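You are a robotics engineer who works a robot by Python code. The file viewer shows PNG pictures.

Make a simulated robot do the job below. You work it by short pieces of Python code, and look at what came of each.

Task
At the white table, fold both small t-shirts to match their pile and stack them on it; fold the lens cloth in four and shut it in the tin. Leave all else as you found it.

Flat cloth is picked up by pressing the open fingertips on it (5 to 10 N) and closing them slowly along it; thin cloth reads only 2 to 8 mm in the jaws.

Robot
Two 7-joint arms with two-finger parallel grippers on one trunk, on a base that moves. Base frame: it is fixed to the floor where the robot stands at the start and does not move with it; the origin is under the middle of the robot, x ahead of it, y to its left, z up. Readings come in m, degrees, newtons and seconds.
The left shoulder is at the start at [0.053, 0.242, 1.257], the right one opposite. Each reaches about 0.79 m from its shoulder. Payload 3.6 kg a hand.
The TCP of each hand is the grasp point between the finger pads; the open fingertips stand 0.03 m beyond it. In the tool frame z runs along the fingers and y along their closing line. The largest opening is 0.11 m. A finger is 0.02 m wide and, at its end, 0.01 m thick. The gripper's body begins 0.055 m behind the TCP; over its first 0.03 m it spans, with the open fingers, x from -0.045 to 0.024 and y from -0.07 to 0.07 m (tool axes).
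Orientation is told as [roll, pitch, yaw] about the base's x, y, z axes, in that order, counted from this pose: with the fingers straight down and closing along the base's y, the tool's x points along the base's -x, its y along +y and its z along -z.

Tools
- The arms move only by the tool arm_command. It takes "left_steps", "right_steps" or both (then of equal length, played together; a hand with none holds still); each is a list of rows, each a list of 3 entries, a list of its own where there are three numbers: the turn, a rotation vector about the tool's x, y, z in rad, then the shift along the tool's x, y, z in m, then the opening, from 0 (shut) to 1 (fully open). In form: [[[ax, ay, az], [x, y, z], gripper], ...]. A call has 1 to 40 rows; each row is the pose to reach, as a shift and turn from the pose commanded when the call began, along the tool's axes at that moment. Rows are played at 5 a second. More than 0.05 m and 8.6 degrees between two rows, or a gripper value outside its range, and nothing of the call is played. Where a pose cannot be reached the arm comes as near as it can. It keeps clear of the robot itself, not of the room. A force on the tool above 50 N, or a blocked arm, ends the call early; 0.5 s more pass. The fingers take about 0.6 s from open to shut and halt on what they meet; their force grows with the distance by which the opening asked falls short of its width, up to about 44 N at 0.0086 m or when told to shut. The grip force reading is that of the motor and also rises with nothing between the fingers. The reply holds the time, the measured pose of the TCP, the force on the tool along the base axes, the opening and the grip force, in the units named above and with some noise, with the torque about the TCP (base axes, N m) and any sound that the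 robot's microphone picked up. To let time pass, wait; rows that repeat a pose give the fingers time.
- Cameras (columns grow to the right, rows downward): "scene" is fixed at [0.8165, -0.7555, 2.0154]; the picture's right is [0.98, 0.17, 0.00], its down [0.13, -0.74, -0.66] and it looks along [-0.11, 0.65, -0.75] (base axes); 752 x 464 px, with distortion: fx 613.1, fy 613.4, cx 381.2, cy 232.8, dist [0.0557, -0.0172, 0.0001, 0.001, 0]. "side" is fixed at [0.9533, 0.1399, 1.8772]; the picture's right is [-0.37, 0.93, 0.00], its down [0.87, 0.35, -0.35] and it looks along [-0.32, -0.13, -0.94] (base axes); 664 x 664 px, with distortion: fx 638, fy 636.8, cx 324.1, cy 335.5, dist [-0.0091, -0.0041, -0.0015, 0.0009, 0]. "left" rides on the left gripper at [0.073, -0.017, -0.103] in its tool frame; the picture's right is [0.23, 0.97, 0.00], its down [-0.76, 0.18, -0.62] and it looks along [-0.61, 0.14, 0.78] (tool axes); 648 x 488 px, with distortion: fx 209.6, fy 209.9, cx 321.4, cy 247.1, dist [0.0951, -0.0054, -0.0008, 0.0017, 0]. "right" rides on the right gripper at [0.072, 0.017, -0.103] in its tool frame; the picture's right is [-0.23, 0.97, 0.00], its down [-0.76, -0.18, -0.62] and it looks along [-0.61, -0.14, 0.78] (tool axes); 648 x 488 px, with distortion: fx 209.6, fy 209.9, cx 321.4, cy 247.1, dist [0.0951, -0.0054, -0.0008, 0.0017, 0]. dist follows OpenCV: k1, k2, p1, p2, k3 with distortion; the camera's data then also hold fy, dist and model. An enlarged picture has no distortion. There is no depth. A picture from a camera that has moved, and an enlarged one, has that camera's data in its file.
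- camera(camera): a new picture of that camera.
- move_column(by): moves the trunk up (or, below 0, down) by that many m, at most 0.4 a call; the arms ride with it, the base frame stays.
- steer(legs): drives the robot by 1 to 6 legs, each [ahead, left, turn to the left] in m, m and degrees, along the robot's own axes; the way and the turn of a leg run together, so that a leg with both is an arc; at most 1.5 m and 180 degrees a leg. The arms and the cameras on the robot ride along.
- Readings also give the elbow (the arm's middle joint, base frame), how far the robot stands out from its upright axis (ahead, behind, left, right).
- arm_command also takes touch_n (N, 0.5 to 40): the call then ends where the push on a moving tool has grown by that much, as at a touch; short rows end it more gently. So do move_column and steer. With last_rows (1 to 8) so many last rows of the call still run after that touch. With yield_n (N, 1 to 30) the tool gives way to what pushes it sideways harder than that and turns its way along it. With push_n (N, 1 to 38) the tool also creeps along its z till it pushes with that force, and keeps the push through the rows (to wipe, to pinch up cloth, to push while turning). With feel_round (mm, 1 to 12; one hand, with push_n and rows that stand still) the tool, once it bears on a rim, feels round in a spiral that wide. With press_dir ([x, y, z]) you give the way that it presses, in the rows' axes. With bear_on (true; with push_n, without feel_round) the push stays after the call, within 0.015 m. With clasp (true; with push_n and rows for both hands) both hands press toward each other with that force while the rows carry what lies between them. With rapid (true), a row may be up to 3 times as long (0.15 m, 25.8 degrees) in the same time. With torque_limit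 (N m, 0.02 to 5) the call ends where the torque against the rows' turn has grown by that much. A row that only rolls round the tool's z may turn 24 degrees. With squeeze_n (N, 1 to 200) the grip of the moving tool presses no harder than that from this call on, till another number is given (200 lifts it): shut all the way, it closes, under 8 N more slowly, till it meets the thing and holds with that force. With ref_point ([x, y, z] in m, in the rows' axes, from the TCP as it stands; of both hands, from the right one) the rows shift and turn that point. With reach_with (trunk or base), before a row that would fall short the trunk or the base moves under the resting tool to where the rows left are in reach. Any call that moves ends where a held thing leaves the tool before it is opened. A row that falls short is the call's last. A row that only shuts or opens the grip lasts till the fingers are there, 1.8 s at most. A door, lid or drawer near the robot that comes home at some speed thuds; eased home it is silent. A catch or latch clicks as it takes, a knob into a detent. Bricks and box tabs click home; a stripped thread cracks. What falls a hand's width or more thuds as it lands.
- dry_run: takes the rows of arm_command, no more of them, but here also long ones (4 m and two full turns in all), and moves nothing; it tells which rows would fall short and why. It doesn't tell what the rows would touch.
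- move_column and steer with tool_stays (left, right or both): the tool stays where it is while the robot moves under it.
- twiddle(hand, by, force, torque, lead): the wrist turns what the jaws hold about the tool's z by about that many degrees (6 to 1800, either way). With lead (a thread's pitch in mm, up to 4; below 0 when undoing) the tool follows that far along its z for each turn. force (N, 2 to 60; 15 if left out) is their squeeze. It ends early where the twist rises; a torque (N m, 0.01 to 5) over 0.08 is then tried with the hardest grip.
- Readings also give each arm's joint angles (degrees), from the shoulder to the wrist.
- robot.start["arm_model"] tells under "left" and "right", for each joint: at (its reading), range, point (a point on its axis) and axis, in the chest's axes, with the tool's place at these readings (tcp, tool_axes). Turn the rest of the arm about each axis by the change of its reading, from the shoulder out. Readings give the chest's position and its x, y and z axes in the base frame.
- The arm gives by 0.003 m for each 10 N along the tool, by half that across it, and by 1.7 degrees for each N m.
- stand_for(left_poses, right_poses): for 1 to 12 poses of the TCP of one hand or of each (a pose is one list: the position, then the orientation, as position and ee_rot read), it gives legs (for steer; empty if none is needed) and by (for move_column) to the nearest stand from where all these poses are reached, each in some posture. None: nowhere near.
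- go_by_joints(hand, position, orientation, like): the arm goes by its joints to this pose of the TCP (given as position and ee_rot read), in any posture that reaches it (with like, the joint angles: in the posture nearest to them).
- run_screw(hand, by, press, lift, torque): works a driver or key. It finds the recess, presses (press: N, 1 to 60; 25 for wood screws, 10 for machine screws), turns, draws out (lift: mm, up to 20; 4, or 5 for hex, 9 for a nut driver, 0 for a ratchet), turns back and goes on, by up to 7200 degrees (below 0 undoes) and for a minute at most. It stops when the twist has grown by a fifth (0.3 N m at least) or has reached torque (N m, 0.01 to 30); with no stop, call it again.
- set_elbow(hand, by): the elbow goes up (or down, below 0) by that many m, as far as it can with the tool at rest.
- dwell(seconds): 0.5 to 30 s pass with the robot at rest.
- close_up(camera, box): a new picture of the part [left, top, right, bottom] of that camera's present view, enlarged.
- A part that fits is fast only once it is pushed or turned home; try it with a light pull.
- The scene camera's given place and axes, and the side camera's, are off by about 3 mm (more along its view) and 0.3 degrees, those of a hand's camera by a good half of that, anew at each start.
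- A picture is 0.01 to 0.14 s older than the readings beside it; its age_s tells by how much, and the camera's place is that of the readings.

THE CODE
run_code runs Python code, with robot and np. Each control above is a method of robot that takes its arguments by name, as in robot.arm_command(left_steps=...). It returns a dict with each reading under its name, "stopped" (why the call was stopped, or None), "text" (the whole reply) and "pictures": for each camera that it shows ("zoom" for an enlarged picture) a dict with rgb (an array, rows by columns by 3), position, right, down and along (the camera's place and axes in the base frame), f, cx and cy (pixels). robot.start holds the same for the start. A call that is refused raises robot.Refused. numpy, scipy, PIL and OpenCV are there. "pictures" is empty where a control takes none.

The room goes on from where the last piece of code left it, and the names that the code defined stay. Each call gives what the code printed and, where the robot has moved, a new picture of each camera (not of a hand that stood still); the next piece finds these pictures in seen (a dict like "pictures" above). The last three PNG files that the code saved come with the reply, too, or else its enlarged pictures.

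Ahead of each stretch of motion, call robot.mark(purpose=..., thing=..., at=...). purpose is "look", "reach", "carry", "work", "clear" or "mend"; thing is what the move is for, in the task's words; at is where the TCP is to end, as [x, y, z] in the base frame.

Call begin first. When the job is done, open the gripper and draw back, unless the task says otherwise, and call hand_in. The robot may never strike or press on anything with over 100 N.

Request:
begin()

```text
The code runs in /workdir/runs/start0.
time: 0.0
left_position: [0.3251, 0.1219, 1.1912]
left_ee_rot: [0.5, 0.2, 0.3]
left_ft_force: [0.0, 0.0, 0.0]
left_ft_torque: [0.0, 0.0, 0.0]
left_grip_width: 0.11
left_finger_force: 0.0
left_joint angles: [108.3, 36.4, -77.7, 126.4, -112.6, 124.3, -130.1]
left_elbow: [0.3119, 0.404, 1.3241]
right_position: [0.371, -0.1846, 1.1539]
right_ee_rot: [0.2, -0.3, 0.0]
right_ft_force: [0.0, 0.0, 0.0]
right_ft_torque: [0.0, 0.0, 0.0]
right_grip_width: 0.11
right_finger_force: 0.2
right_joint angles: [102.0, 48.1, -80.1, 124.1, -121.0, 123.6, -145.6]
right_elbow: [0.2798, -0.455, 1.2889]
trunk travel left (down, up): [-0.372, 0.391]
robot x, y, heading: [0.0002, 0.002, 0.0]
stands out: [0.42, 0.27, 0.47, 0.52]
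chest position: [0.0331, 0.0, 1.2584]
chest axes: [[0.9959, 0.0, -0.091], [0.0, 1.0, 0.0], [0.091, 0.0, 0.9959]]
at 0 s; pictures: scene, right, left, side
```

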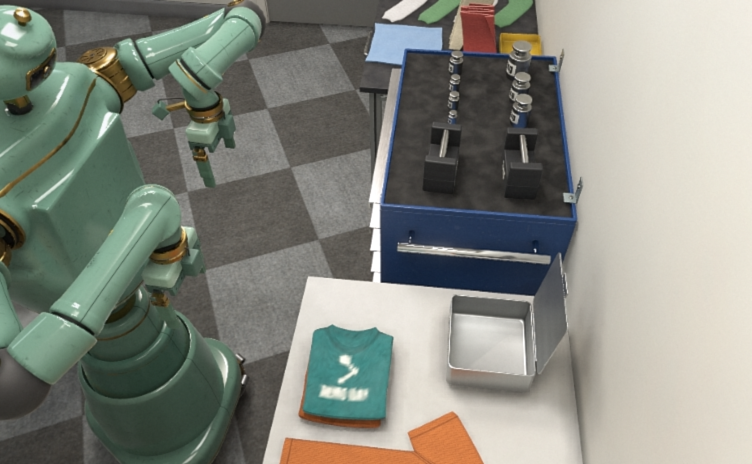

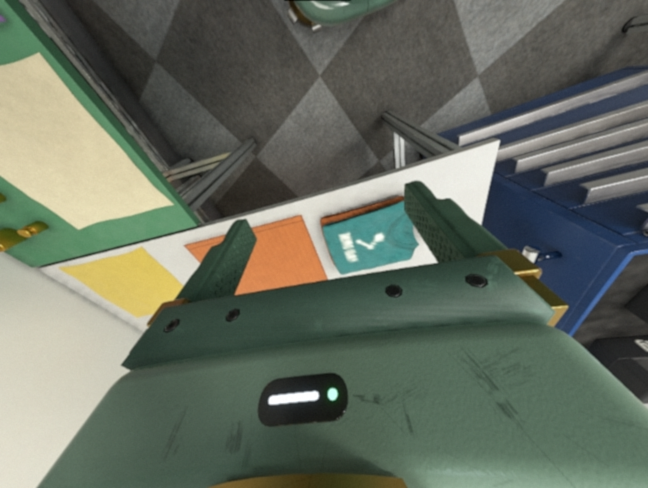

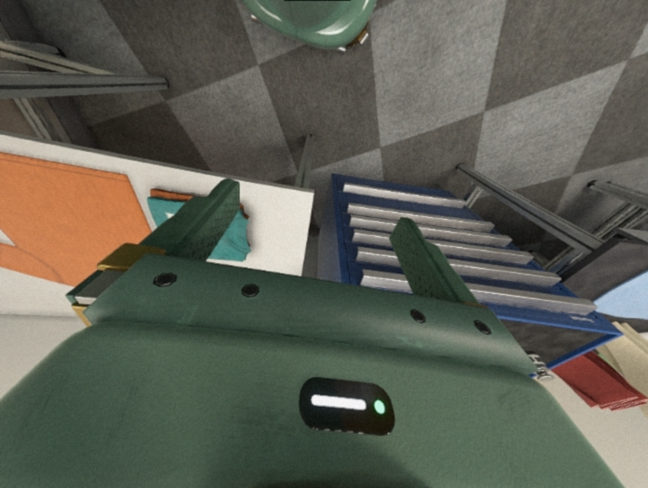

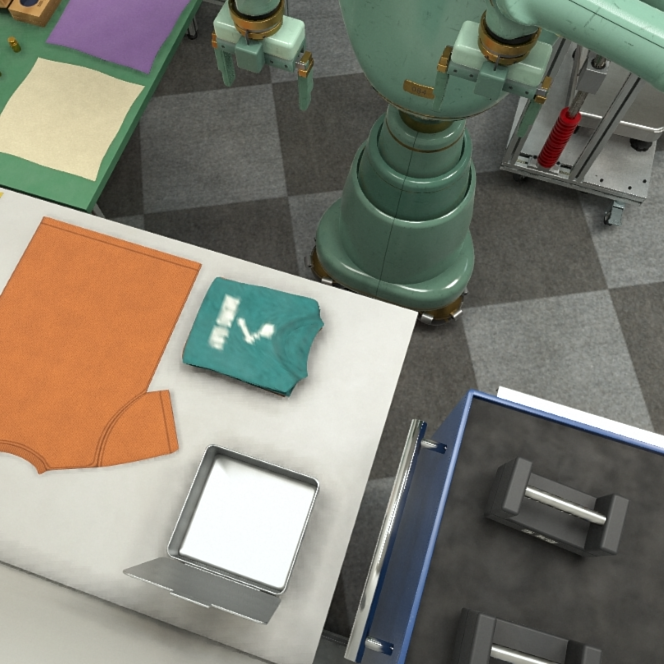

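```python
import json
print(robot.start.keys())
for k,v in robot.start.items():
    if k not in ('pictures','text'): print(k, v)
for k,p in robot.start['pictures'].items():
    print(k,{a:b for a,b in p.items() if a!='rgb'}, p['rgb'].shape)
from PIL import Image
for k,p in robot.start['pictures'].items():
    Image.fromarray(p['rgb']).resize((p['rgb'].shape[1]*2,p['rgb'].shape[0]*2),Image.LANCZOS).save(f's_{k}.png')
```

```text
dict_keys(['stopped', 'text', 'time', 'left_position', 'left_ee_rot', 'left_ft_force', 'left_ft_torque', 'left_grip_width', 'left_finger_force', 'left_joint angles', 'left_elbow', 'right_position', 'right_ee_rot', 'right_ft_force', 'right_ft_torque', 'right_grip_width', 'right_finger_force', 'right_joint angles', 'right_elbow', 'trunk travel left (down, up)', 'robot x, y, heading', 'stands out', 'chest position', 'chest axes', 'pictures', 'arm_model'])
stopped None
time 0.0
left_position [0.3251, 0.1219, 1.1912]
left_ee_rot [0.5, 0.2, 0.3]
left_ft_force [0.0, 0.0, 0.0]
left_ft_torque [0.0, 0.0, 0.0]
left_grip_width 0.11
left_finger_force 0.0
left_joint angles [108.3, 36.4, -77.7, 126.4, -112.6, 124.3, -130.1]
left_elbow [0.3119, 0.404, 1.3241]
right_position [0.371, -0.1846, 1.1539]
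right_ee_rot [0.2, -0.3, 0.0]
right_ft_force [0.0, 0.0, 0.0]
right_ft_torque [0.0, 0.0, 0.0]
right_grip_width 0.11
right_finger_force 0.2
right_joint angles [102.0, 48.1, -80.1, 124.1, -121.0, 123.6, -145.6]
right_elbow [0.2798, -0.455, 1.2889]
trunk travel left (down, up) [-0.372, 0.391]
robot x, y, heading [0.0002, 0.002, 0.0]
stands out [0.42, 0.27, 0.47, 0.52]
chest position [0.0331, 0.0, 1.2584]
chest axes [[0.9959, 0.0, -0.091], [0.0, 1.0, 0.0], [0.091, 0.0, 0.9959]]
arm_model {'left': {'at': [108.27, 36.41, -77.67, 126.44, -112.58, 124.29, -130.15], 'range': [[-66.0, 170.0], [-23.0, 147.0], [-147.0, 147.0], [2.0, 144.0], [-164.0, 164.0], [-164.0, 164.0], [-172.0, 172.0]], 'point': [[0.0194, 0.1737, 0.0002], [0.0194, 0.2418, 0.0002], [0.0909, 0.2973, 0.0239], [0.2719, 0.404, 0.0903], [0.2922, 0.3135, 0.1176], [0.2795, 0.1206, 0.1488], [0.2844, 0.1211, 0.094]], 'axis': [[0.0, -1.0, 0.0], [-0.314, 0.0, 0.9494], [-0.7641, -0.5936, -0.2527], [0.4271, -0.1718, -0.8878], [0.0649, 0.9851, -0.1594], [0.6116, 0.5582, 0.5607], [-0.0882, -0.0079, 0.9961]], 'slides': [False, False, False, False, False, False, False], 'tcp': [0.2963, 0.1221, -0.0405], 'tool_axes': [[-0.9961, -0.0058, -0.0883], [-0.0065, 1.0, 0.0073], [0.0882, 0.0079, -0.9961]]}, 'right': {'at': [102.0, 48.14, -80.08, 124.05, -120.95, 123.61, -145.65], 'range': [[-66.0, 170.0], [-23.0, 147.0], [-147.0, 147.0], [2.0, 144.0], [-164.0, 164.0], [-164.0, 164.0], [-172.0, 172.0]], 'point': [[0.0194, -0.1736, 0.0002], [0.0194, -0.2417, 0.0002], [0.0805, -0.3114, 0.0132], [0.2429, -0.4549, 0.053], [0.2882, -0.3735, 0.079], [0.3272, -0.1852, 0.1159], [0.3325, -0.185, 0.0611]], 'axis': [[0.0, -1.0, 0.0], [0.2083, 0.0, -0.9781], [0.6527, -0.7447, 0.1391], [-0.3308, -0.115, 0.9367], [0.1992, 0.9617, 0.1884], [-0.4381, 0.7171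, -0.5421], [0.096, 0.0036, -0.9954]], 'slides': [False, False, False, False, False, False, False], 'tcp': [0.3455, -0.1845, -0.0733], 'tool_axes': [[-0.9954, 0.0008, -0.096], [0.0004, 1.0, 0.0037], [0.096, 0.0036, -0.9954]]}}
scene {'position': array([ 0.8165, -0.7555,  2.0154]), 'right': array([0.9849, 0.173 , 0.    ]), 'down': array([ 0.1295, -0.7372, -0.6632]), 'along': array([-0.1147,  0.6532, -0.7484]), 'f': 613.1, 'cx': 381.2, 'cy': 232.8, 'fy': 613.4, 'dist': array([ 0.0557, -0.0172,  0.0001,  0.001 ,  0.    ]), 'model': 'radial', 'age_s': 0.087} (464, 752, 3)
right {'position': array([ 0.2992, -0.1675,  1.2568]), 'right': array([0.2279, 0.9737, 0.0025]), 'down': array([ 0.7589, -0.1793,  0.626 ]), 'along': array([ 0.61  , -0.1408, -0.7798]), 'f': 209.6, 'cx': 321.4, 'cy': 247.1, 'fy': 209.9, 'dist': array([ 0.0951, -0.0054, -0.0008,  0.0017,  0.    ]), 'model': 'radial', 'age_s': 0.054} (488, 648, 3)
left {'position': array([0.2521, 0.1036, 1.2938]), 'right': array([-0.2329,  0.9725,  0.0065]), 'down': array([0.7629, 0.1786, 0.6214]), 'along': array([ 0.6031,  0.1496, -0.7836]), 'f': 209.6, 'cx': 321.4, 'cy': 247.1, 'fy': 209.9, 'dist': array([ 0.0951, -0.0054, -0.0008,  0.0017,  0.    ]), 'model': 'radial', 'age_s': 0.054} (488, 648, 3)
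side {'position': array([0.9533, 0.1399, 1.8772]), 'right': array([-0.374 ,  0.9274,  0.    ]), 'down': array([ 0.869 ,  0.3505, -0.3492]), 'along': array([-0.3239, -0.1306, -0.937 ]), 'f': 638.0, 'cx': 324.1, 'cy': 335.5, 'fy': 636.8, 'dist': array([-0.0091, -0.0041, -0.0015,  0.0009,  0.    ]), 'model': 'radial', 'age_s': 0.099} (664, 664, 3)
at 0 s; pictures: s_right.png, s_left.png, s_side.png
```

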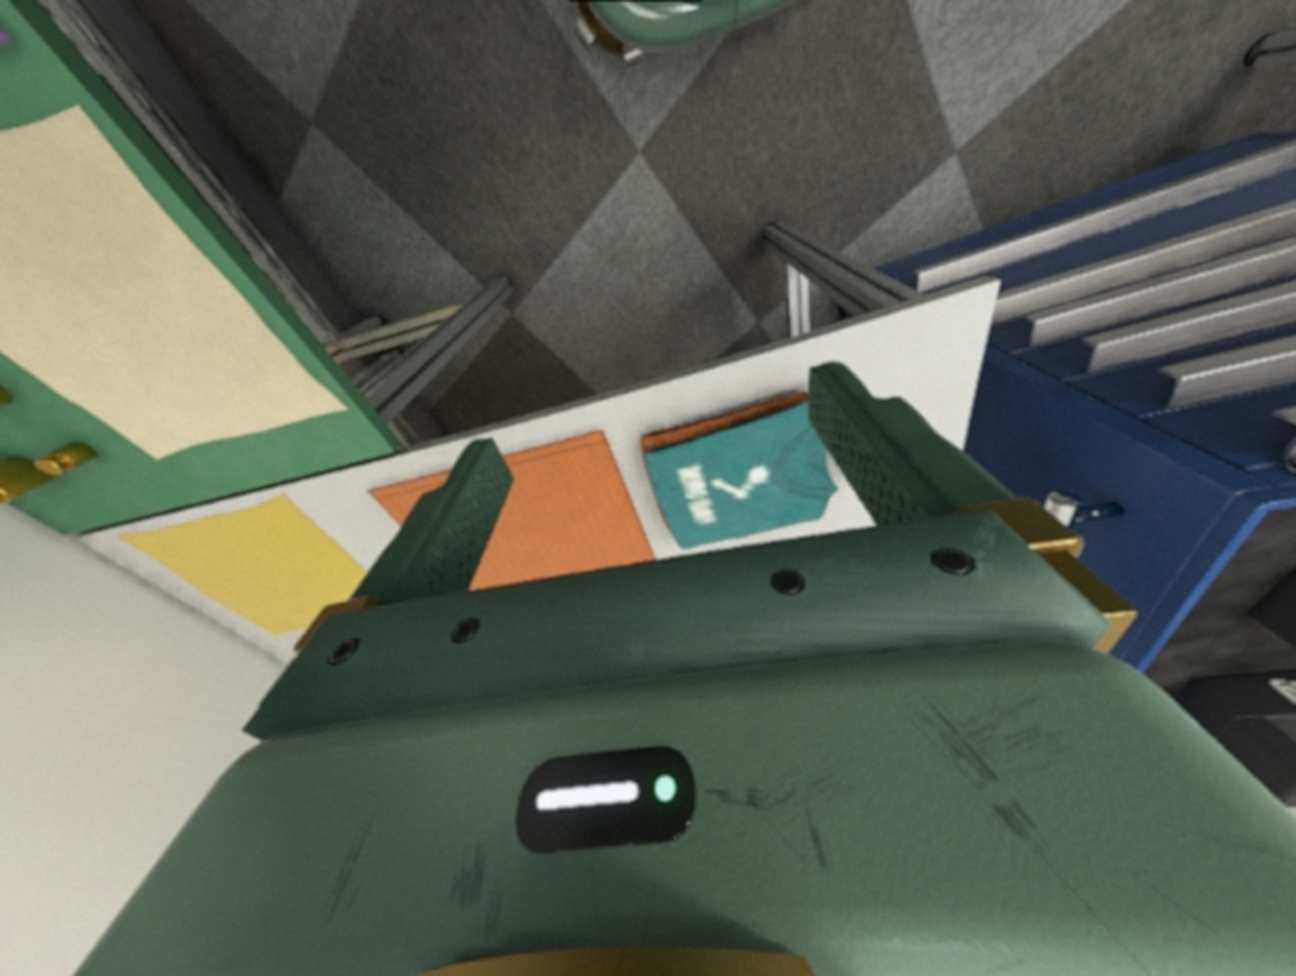

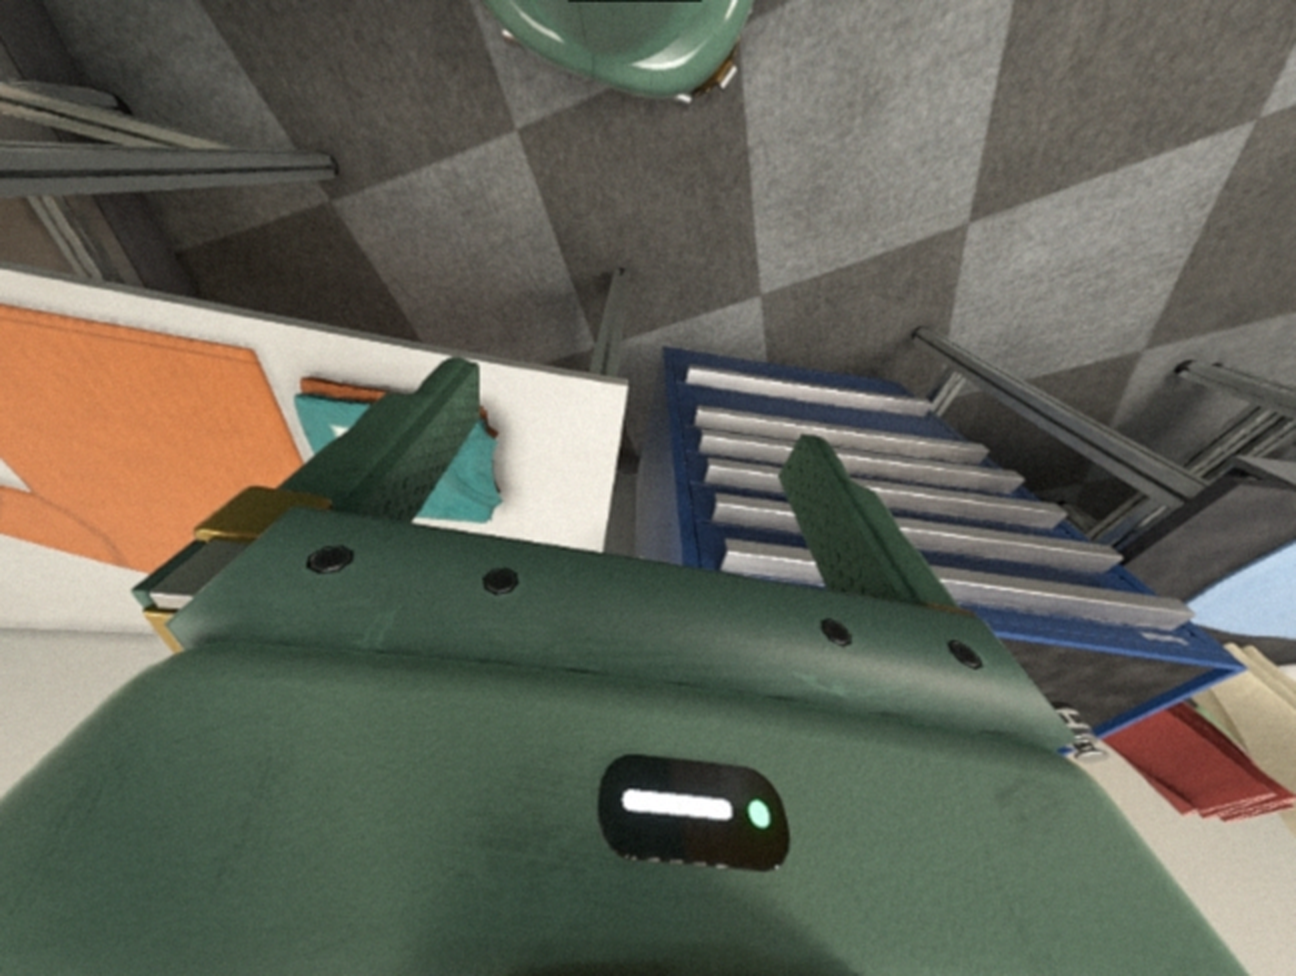

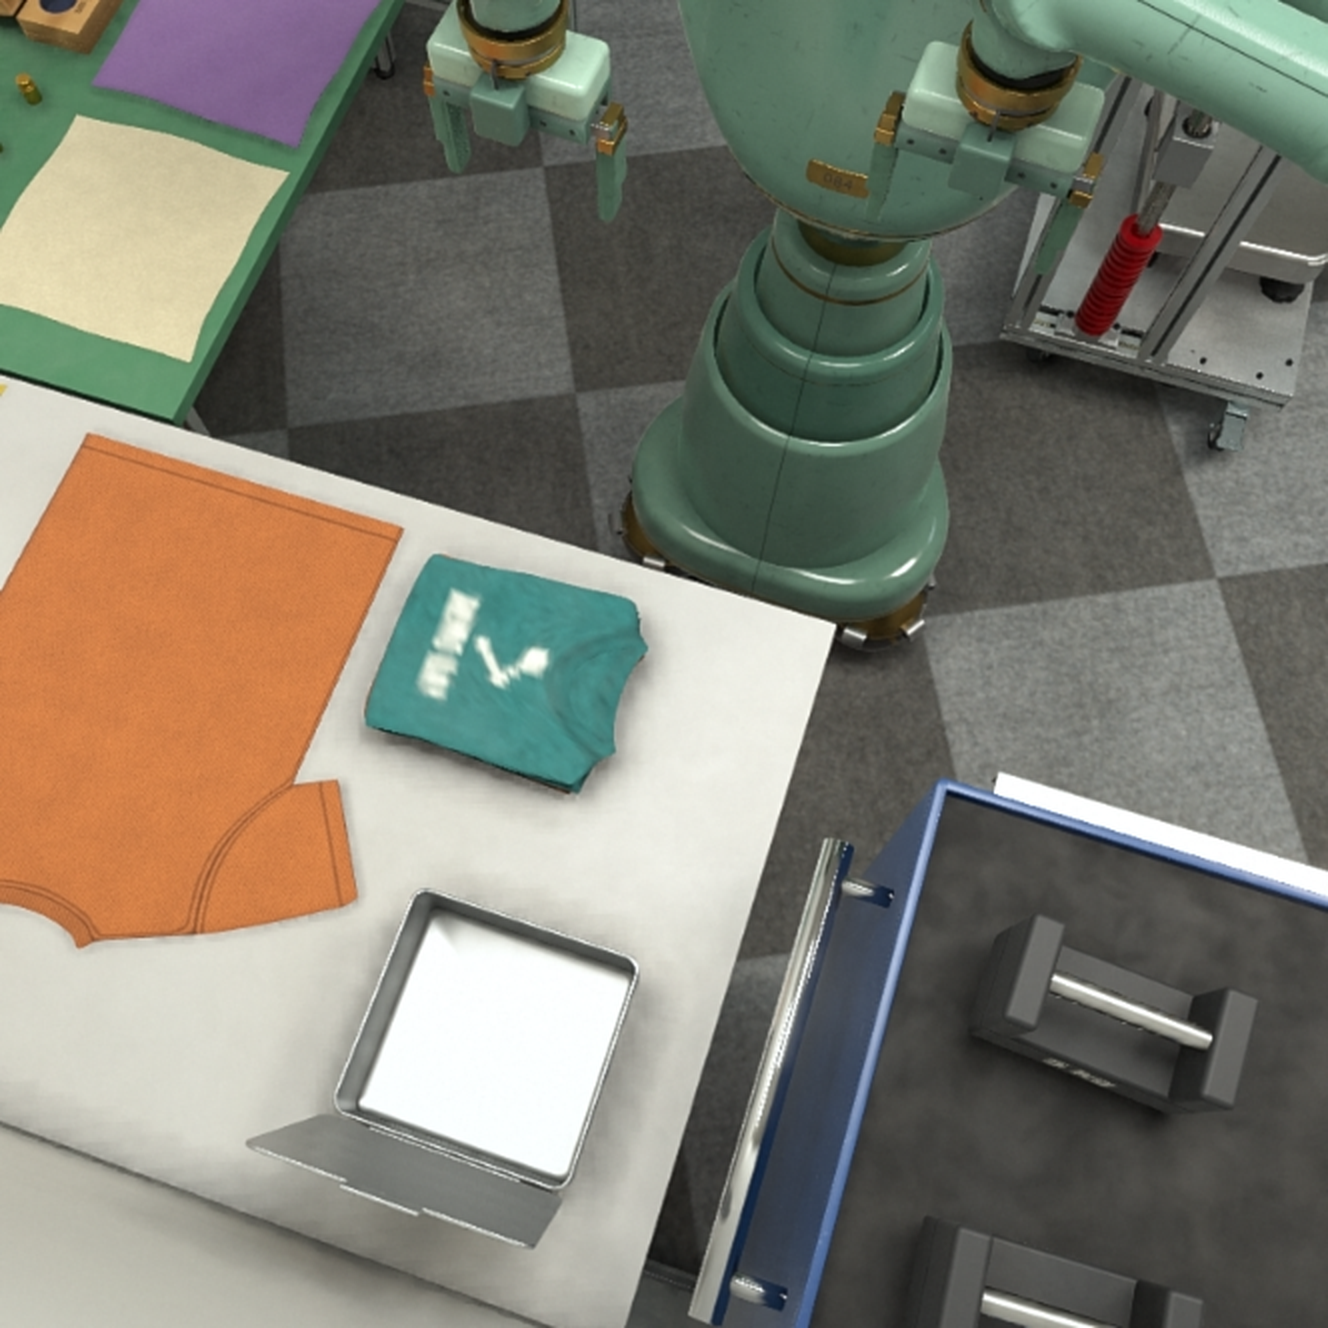

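```python
import cv2
from PIL import Image, ImageDraw
from scipy.spatial.transform import Rotation as Rot
np.set_printoptions(precision=4,suppress=True)
def Kd(p):
    K=np.array([[p['f'],0,p['cx']],[0,p.get('fy',p['f']),p['cy']],[0,0,1.]])
    d=np.array(p.get('dist',np.zeros(5)),float) if p.get('dist') is not None else np.zeros(5)
    return K,d
def RM(p): return np.array([p['right'],p['down'],p['along']],float)
def ray(p,uv):
    K,d=Kd(p)
    n=cv2.undistortPointsIter(np.array([[uv]],float),K,d,None,None,(3,100,1e-9))[0,0]
    v=RM(p).T@np.array([n[0],n[1],1]); return np.array(p['position'],float),v/np.linalg.norm(v)
def onz(p,uv,z):
    o,v=ray(p,uv); return o+v*(z-o[2])/v[2]
def proj(p,P):
    K,d=Kd(p); P=np.atleast_2d(P).astype(float)
    c=(P-np.array(p['position']))@RM(p).T
    x=c[:,0]/c[:,2];y=c[:,1]/c[:,2];r2=x*x+y*y
    k=1+d[0]*r2+d[1]*r2*r2+d[4]*r2**3
    xd=x*k+2*d[2]*x*y+d[3]*(r2+2*x*x); yd=y*k+d[2]*(r2+2*y*y)+2*d[3]*x*y
    uv=np.stack([K[0,0]*xd+K[0,2],K[1,1]*yd+K[1,2]],1)
    uv[(c[:,2]<=0)|(r2>6)]=-1e4
    return uv
def tri(obs):
    A=np.zeros((3,3));b=np.zeros(3);rs=[]
    for p,uv in obs:
        o,v=ray(p,uv);M=np.eye(3)-np.outer(v,v);A+=M;b+=M@o;rs.append((o,M))
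    X=np.linalg.solve(A,b); return X,[round(float(np.linalg.norm(M@(X-o))),4) for o,M in rs]
def ortho(p,z,xr,yr,s=1000,name=None,grid=0.05):
    # picture: up = +x, left = +y
    H=int((xr[1]-xr[0])*s);W=int((yr[1]-yr[0])*s)
    xx=xr[1]-np.arange(H)/s; yy=yr[1]-np.arange(W)/s
    X,Y=np.meshgrid(xx,yy,indexing='ij')
    uv=proj(p,np.stack([X.ravel(),Y.ravel(),np.full(X.size,z)],1)).astype(np.float32)
    im=cv2.remap(p['rgb'],uv[:,0].reshape(H,W),uv[:,1].reshape(H,W),cv2.INTER_CUBIC)
    I=Image.fromarray(im)
    if grid:
        D=ImageDraw.Draw(I,'RGBA')
        for x in np.arange(np.ceil(xr[0]/grid)*grid,xr[1],grid):
            r=(xr[1]-x)*s; D.line([(0,r),(W,r)],fill=(0,0,255,70)); D.text((2,r-11),f'{x:.2f}',fill=(255,0,0,255))
        for y in np.arange(np.ceil(yr[0]/grid)*grid,yr[1],grid):
            c=(yr[1]-y)*s; D.line([(c,0),(c,H)],fill=(0,0,255,70)); D.text((c+2,2),f'{y:.2f}',fill=(255,0,0,255))
    if name: I.save(name)
    return I
S=robot.start['pictures']
print(tri([(S['scene'],(308.5,277)),(S['side'],(418,312.5)),(S['right'],(499.5,141)),(S['left'],(314,191))]))
print(tri([(S['scene'],(285.5,438)),(S['side'],(201.5,264)),(S['right'],(301,216)),(S['left'],(127.5,175))]))
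z1=robot.close_up(camera='side',box=[165,255,345,415])
z2=robot.close_up(camera='scene',box=[280,310,420,450])
z3=robot.close_up(camera='scene',box=[430,240,590,400])
```

```text
(array([0.4756, 0.1349, 0.7962]), [0.0023, 0.0034, 0.0096, 0.0095])
(array([ 0.5373, -0.2752,  0.8024]), [0.0032, 0.0027, 0.0085, 0.0071])
at 0 s; pictures: 002_zoom.png, 003_zoom.png, 004_zoom.png
```

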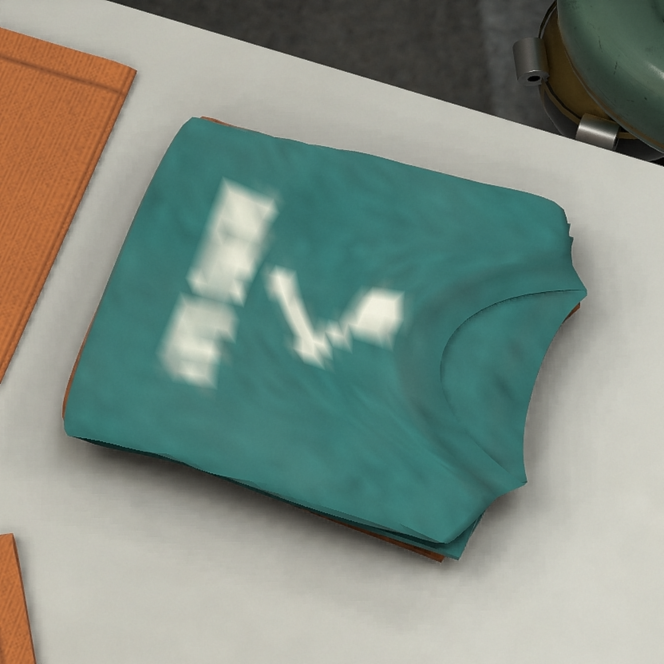

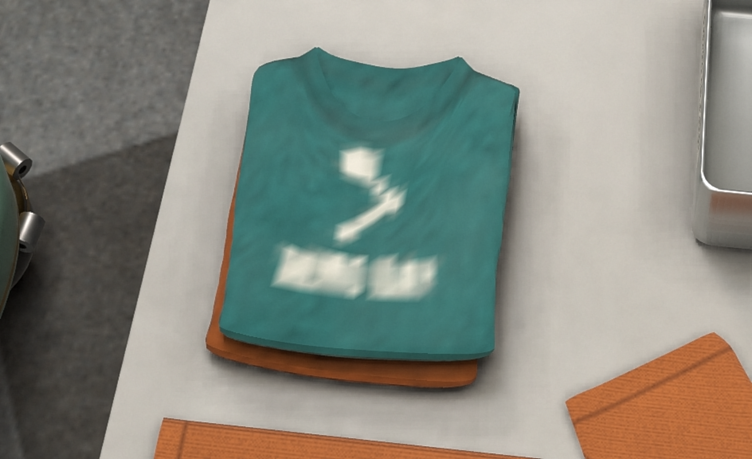

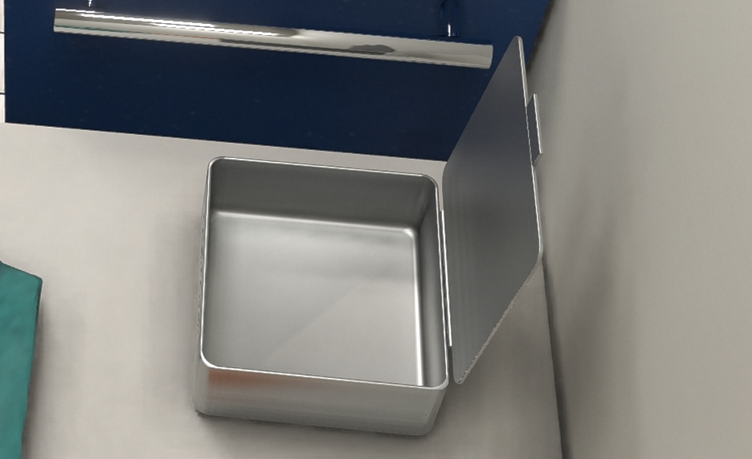

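```python
print(tri([(S['scene'],(308.5,277)),(S['side'],(418,312.5))]))
print(tri([(S['scene'],(285.5,438)),(S['side'],(201.5,264))]))
for k in S: print(k, proj(S[k],[[0.4756,0.1349,0.7962],[0.5373,-0.2752,0.8024]]))
ims=[ortho(S[k],0.80,(0.0,1.3),(-1.5,0.4),s=600,grid=0.1) for k in ['scene','side','right','left']]
W,H=ims[0].size
for n,(a,b) in enumerate([(0,1),(2,3)]):
    I=Image.new('RGB',(W,2*H));I.paste(ims[a],(0,0));I.paste(ims[b],(0,H));I.save(f'o{n}.png')
```

```text
(array([0.4755, 0.1317, 0.7976]), [0.0013, 0.0013])
(array([ 0.5349, -0.2774,  0.8015]), [0.0003, 0.0003])
scene [[308.4855 276.0562]
 [286.7874 436.8873]]
right [[499.8789 135.3045]
 [300.2726 212.5392]]
left [[311.5219 193.9721]
 [124.3844 176.8321]]
side [[419.1625 314.0046]
 [201.8284 265.3787]]
at 0 s; pictures: o0.png, o1.png
```

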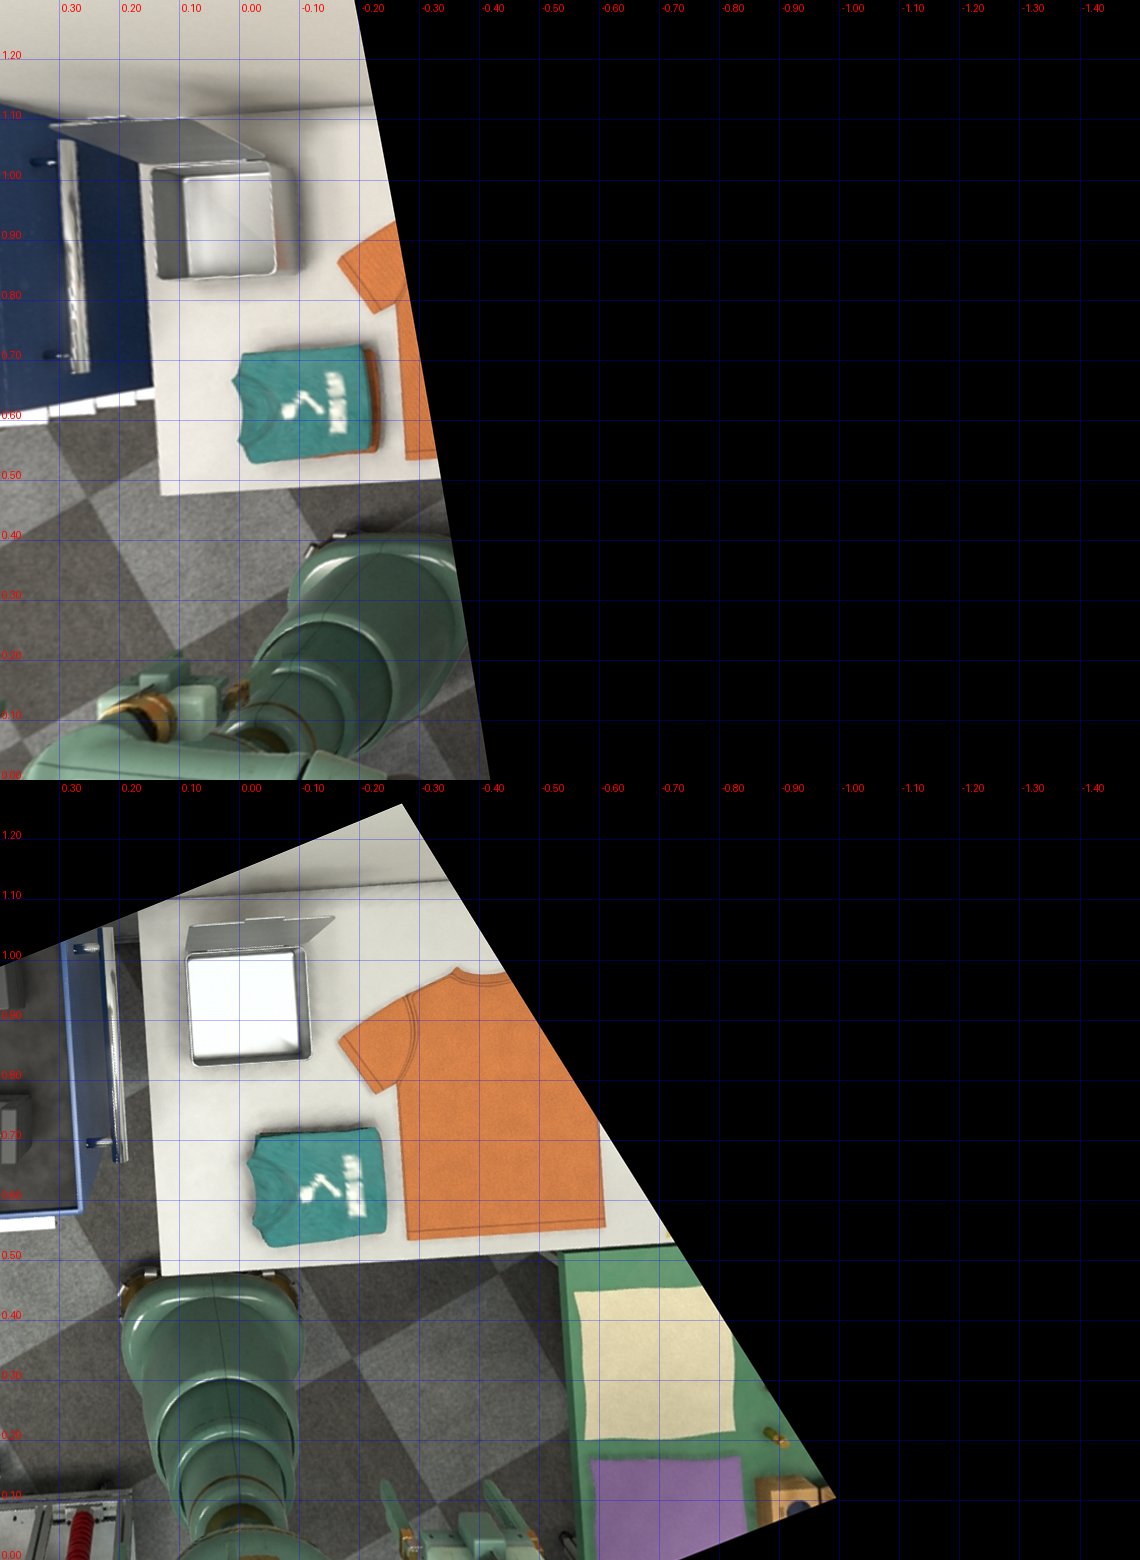

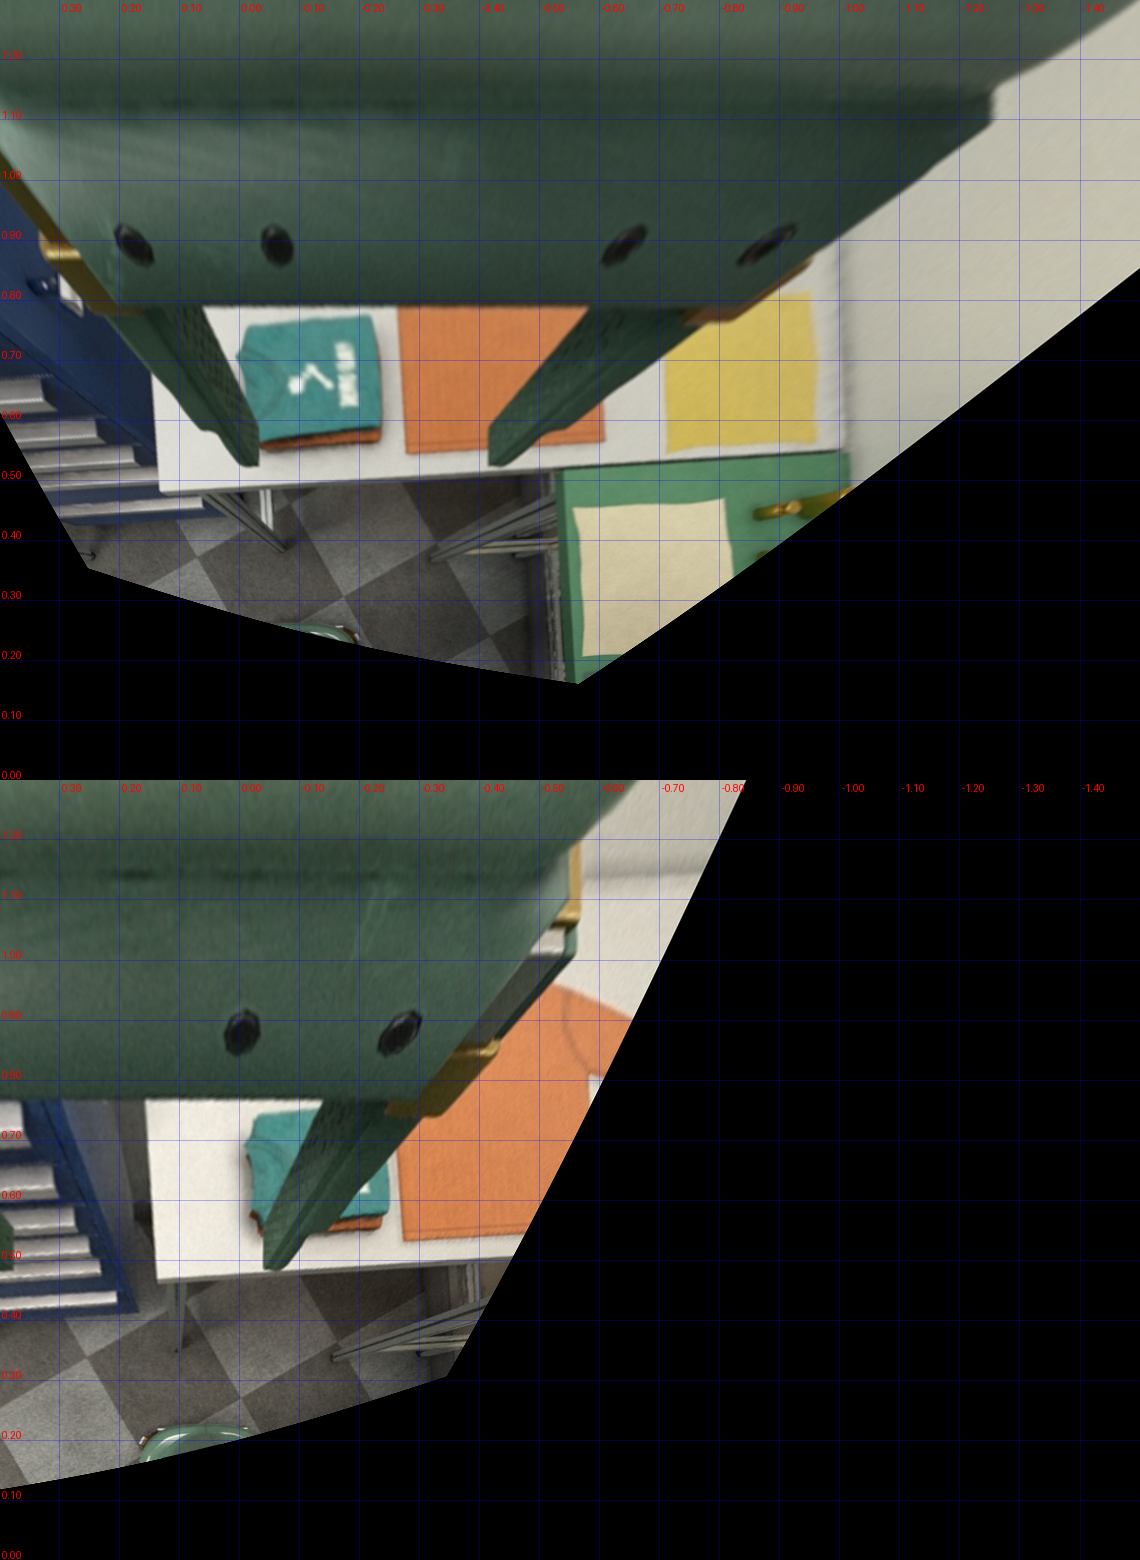

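```python
z1=robot.close_up(camera='side',box=[0,180,220,400])
z2=robot.close_up(camera='side',box=[0,340,200,540])
z3=robot.close_up(camera='left',box=[0,120,240,330])
```

```text
at 0 s; pictures: 005_zoom.png, 006_zoom.png, 007_zoom.png
```

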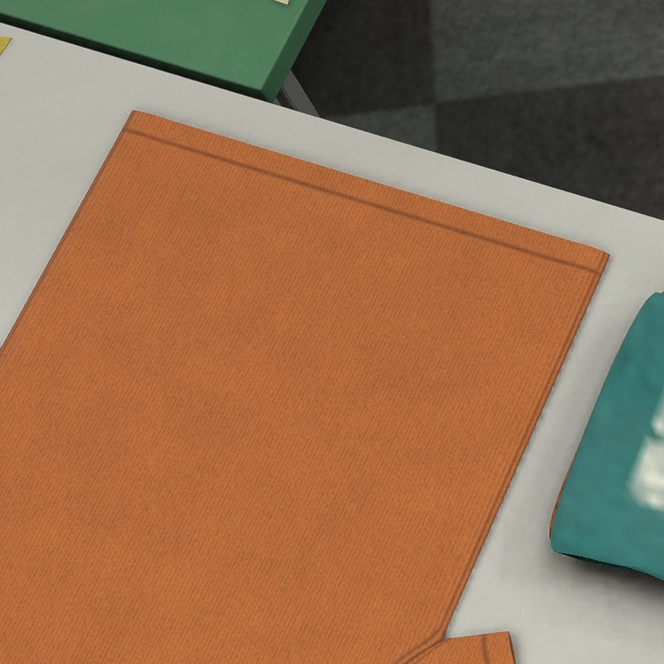

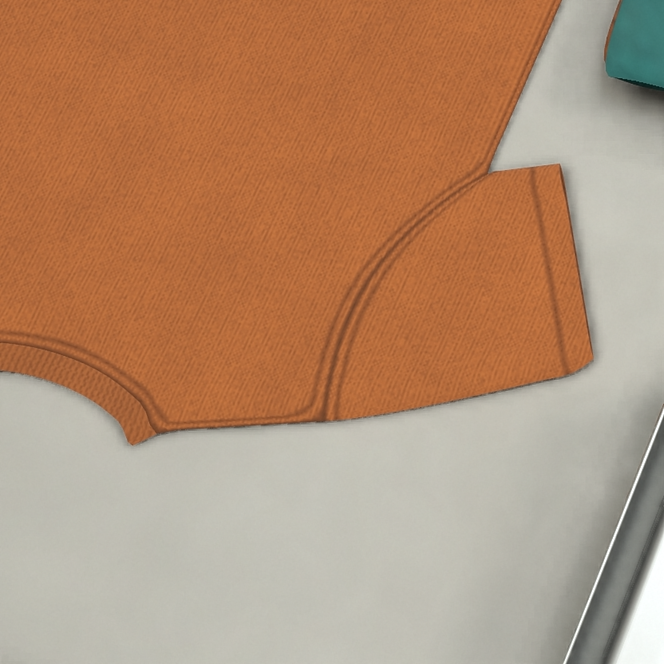

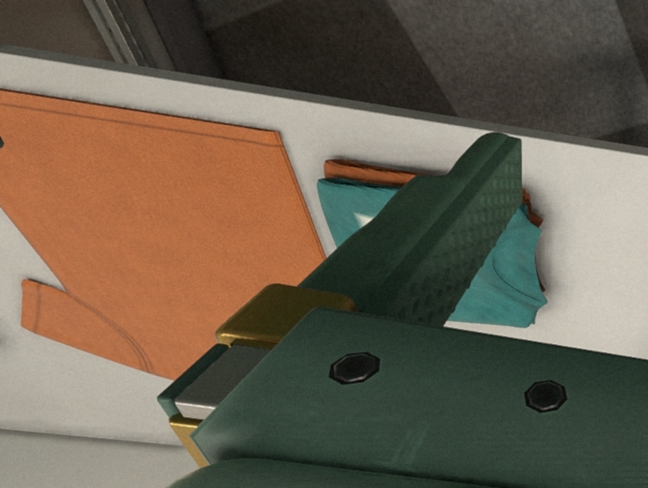

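```python
z4=robot.close_up(camera='right',box=[20,200,240,365])
z5=robot.close_up(camera='right',box=[290,170,440,283])
z6=robot.close_up(camera='scene',box=[350,0,570,100])
```

```text
at 0 s; pictures: 008_zoom.png, 009_zoom.png, 010_zoom.png
```

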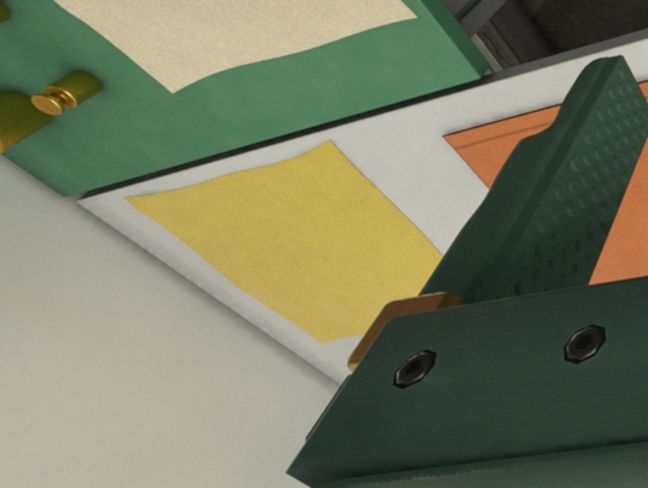

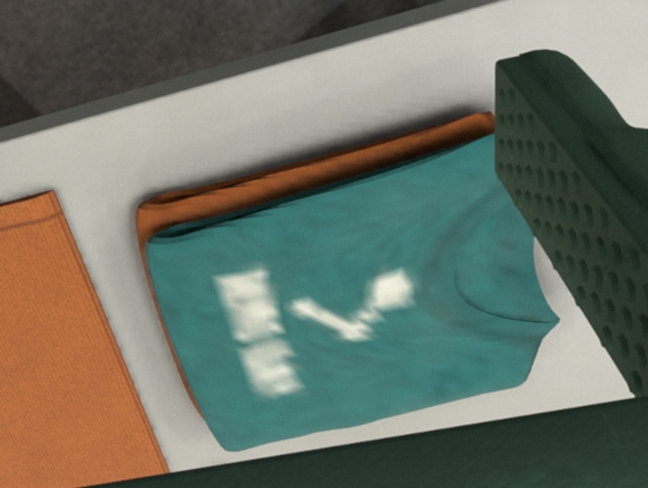

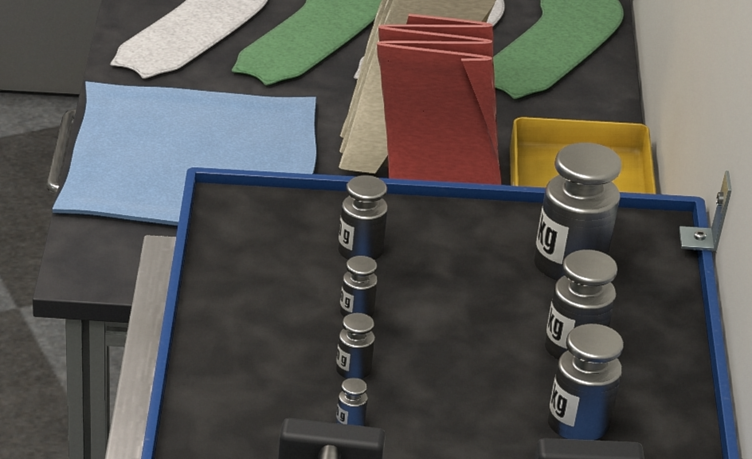

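```python
z7=robot.close_up(camera='left',box=[0,200,120,320])
z8=robot.close_up(camera='left',box=[140,175,260,265])
z9=robot.close_up(camera='scene',box=[290,385,400,445])
p=z7['pictures']['zoom'];print({a:b for a,b in p.items() if a!='rgb'})
print(onz(S['left'],(1,247),0.8),onz(S['left'],(1,280),0.8),onz(S['left'],(1,310),0.8))
```

```text
{'position': array([0.2521, 0.1036, 1.2938]), 'right': array([-0.2329,  0.9725,  0.0065]), 'down': array([0.7629, 0.1786, 0.6214]), 'along': array([ 0.6031,  0.1496, -0.7836]), 'f': 917.3, 'cx': 1298.5, 'cy': 191.2, 'age_s': 0.054}
[ 0.8225 -0.6124  0.8   ] [ 0.9639 -0.6808  0.8   ] [ 1.1243 -0.7568  0.8   ]
at 0 s; pictures: 011_zoom.png, 012_zoom.png, 013_zoom.png
```

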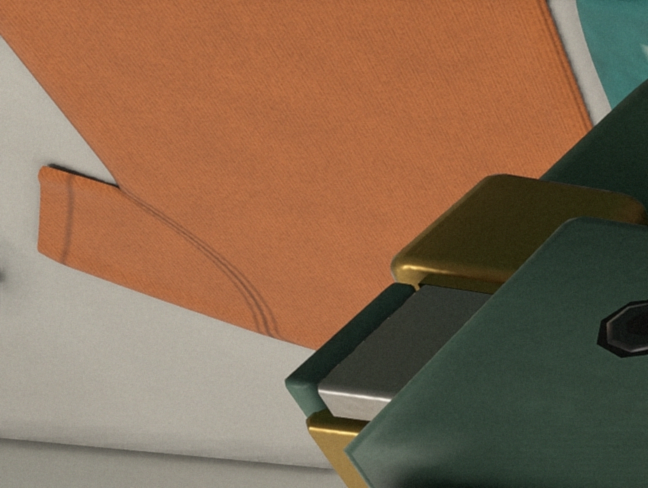

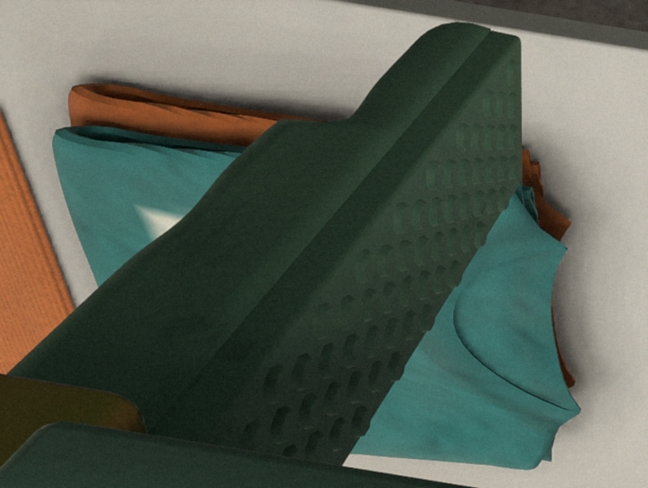

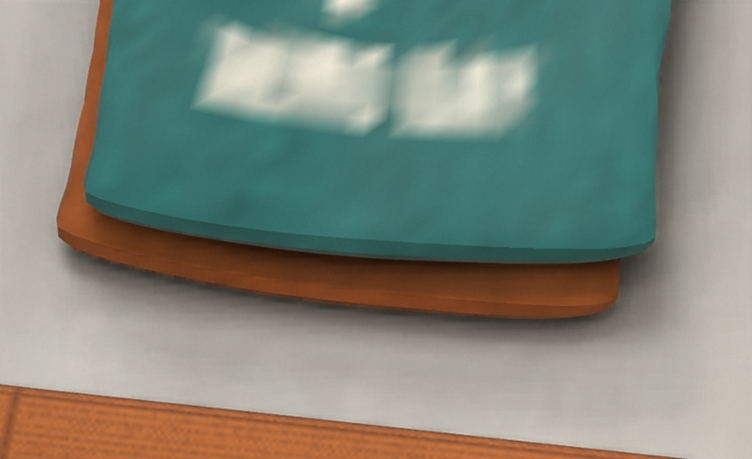

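```python
Z1=z1['pictures']['zoom'];Z2=z2['pictures']['zoom'];Z7=z7['pictures']['zoom'];Z4=z4['pictures']['zoom']
zt=0.80
for n,p,uv in [('hemR',Z1,(133,111)),('hemL',Z1,(609,254)),('pitL',Z2,(489,172)),('cuffL lo',Z2,(560,164)),('cuffL hi',Z2,(594,364)),('shoulderL',Z2,(325,421)),('neckL',Z2,(160,433)),('collarL',Z2,(133,445)),
  ('pitR',Z7,(119,186)),('cuffR lo',Z7,(42,167)),('cuffR hi',Z7,(38,251)),('shoulderR',Z7,(270,338)),('dark',Z7,(0,275)),
  ('y1',Z4,(330,139)),('y2',Z4,(125,197)),('y3',Z4,(322,343)),('tablecorner',Z4,(78,200))]:
    print(n,onz(p,uv,zt))
print('green corner',tri([(S['side'],(90,209)),(S['right'],(197,226))]))
print('beige corner',tri([(S['side'],(96,179.5)),(S['right'],(174,204))]))
def sf(l=None,r=None):
    kw={}
    if l: kw['left_poses']=l
    if r: kw['right_poses']=r
    o=robot.stand_for(**kw); return o['text']
print(sf(l=[[0.87,-0.2,0.83,0,0,0]],r=[[0.56,-0.3,0.83,0,0,0]]))
print(sf(l=[[0.87,-0.65,0.83,0,0,0]],r=[[0.57,-0.59,0.83,0,0,0]]))
print(sf(r=[[0.87,-0.65,0.83,0,0,0]],l=[[0.57,-0.59,0.83,0,0,0]]))
print(sf(r=[[0.95,-0.85,0.83,0,0,0]]))
```

```text
hemR [ 0.5563 -0.6073  0.8   ]
hemL [ 0.5341 -0.2774  0.8   ]
pitL [ 0.7948 -0.2576  0.8   ]
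cuffL lo [ 0.7768 -0.2246  0.8   ]
cuffL hi [ 0.8654 -0.1603  0.8   ]
shoulderL [ 0.9426 -0.2742  0.8   ]
neckL [ 0.9792 -0.349   0.8   ]
collarL [ 0.9896 -0.3586  0.8   ]
pitR [ 0.8097 -0.5804  0.8   ]
cuffR lo [ 0.8027 -0.6212  0.8   ]
cuffR hi [ 0.8909 -0.668   0.8   ]
shoulderR [ 0.9565 -0.5479  0.8   ]
dark [ 0.9247 -0.7087  0.8   ]
y1 [ 0.5455 -0.7101  0.8   ]
y2 [ 0.5617 -0.9577  0.8   ]
y3 [ 0.8164 -0.9495  0.8   ]
tablecorner [ 0.5544 -1.0062  0.8   ]
green corner (array([ 0.5122, -0.526 ,  0.8132]), [0.0018, 0.0018])
beige corner (array([ 0.4502, -0.5445,  0.8123]), [0.0018, 0.0018])
legs: [[0.3, -0.15, 0.0], [0.0, 0.0, -30.0]]
by: -0.1
legs: [[0.375, -0.3, 0.0], [0.0, 0.0, -90.0]]
by: -0.1
legs: [[0.375, -0.3, 0.0], [0.0, 0.0, -30.0]]
by: -0.1
legs: [[0.375, -0.3, 0.0], [0.0, 0.0, 15.0]]
by: -0.1
at 0 s; pictures: scene, side
```

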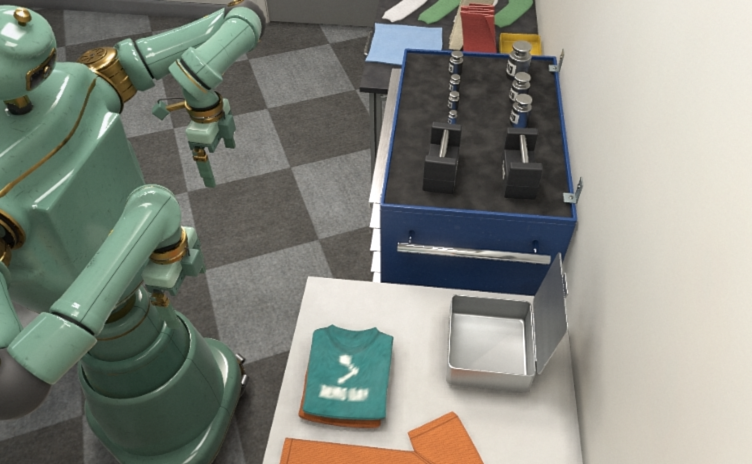

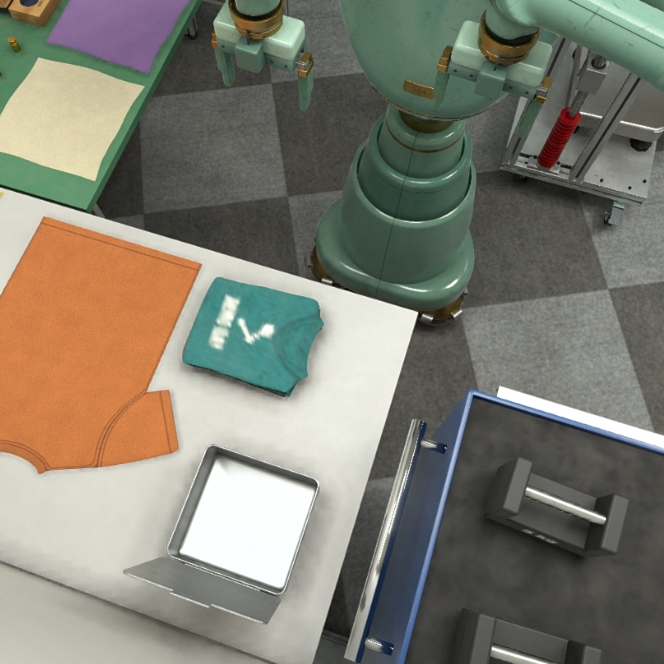

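```python
print('leg',tri([(S['right'],(253,143)),(S['left'],(166,82))]), onz(S['right'],(253,143),0), onz(S['left'],(166,82),0))
print('white leg',tri([(S['right'],(384,115)),(S['left'],(310,136))]))
print('green far leg',onz(S['side'],(192,37),0))
print('wheels',tri([(S['side'],(462,308)),(S['scene'],(243,370))]), onz(S['side'],(311,262),0.08),onz(S['side'],(440,323),0.08),onz(S['side'],(380,299),0.15))
a=robot.close_up(camera='left',box=[0,0,260,195])
b=robot.close_up(camera='right',box=[0,0,330,250])
c=robot.close_up(camera='scene',box=[0,150,330,464])
```

```text
leg (array([ 0.5041, -0.626 , -0.1076]), [0.0128, 0.0128]) [ 0.4999 -0.5897  0.    ] [ 0.4728 -0.5699  0.    ]
white leg (array([ 0.5359,  0.111 , -0.0614]), [0.0111, 0.0111])
green far leg [-0.6343 -1.0439  0.    ]
wheels (array([0.1183, 0.2382, 0.0677]), [0.0308, 0.0308]) [ 0.1186 -0.2411  0.08  ] [0.1634 0.1997 0.08  ] [0.1878 0.0091 0.15  ]
at 0 s; pictures: 019_zoom.png, 020_zoom.png, 021_zoom.png
```

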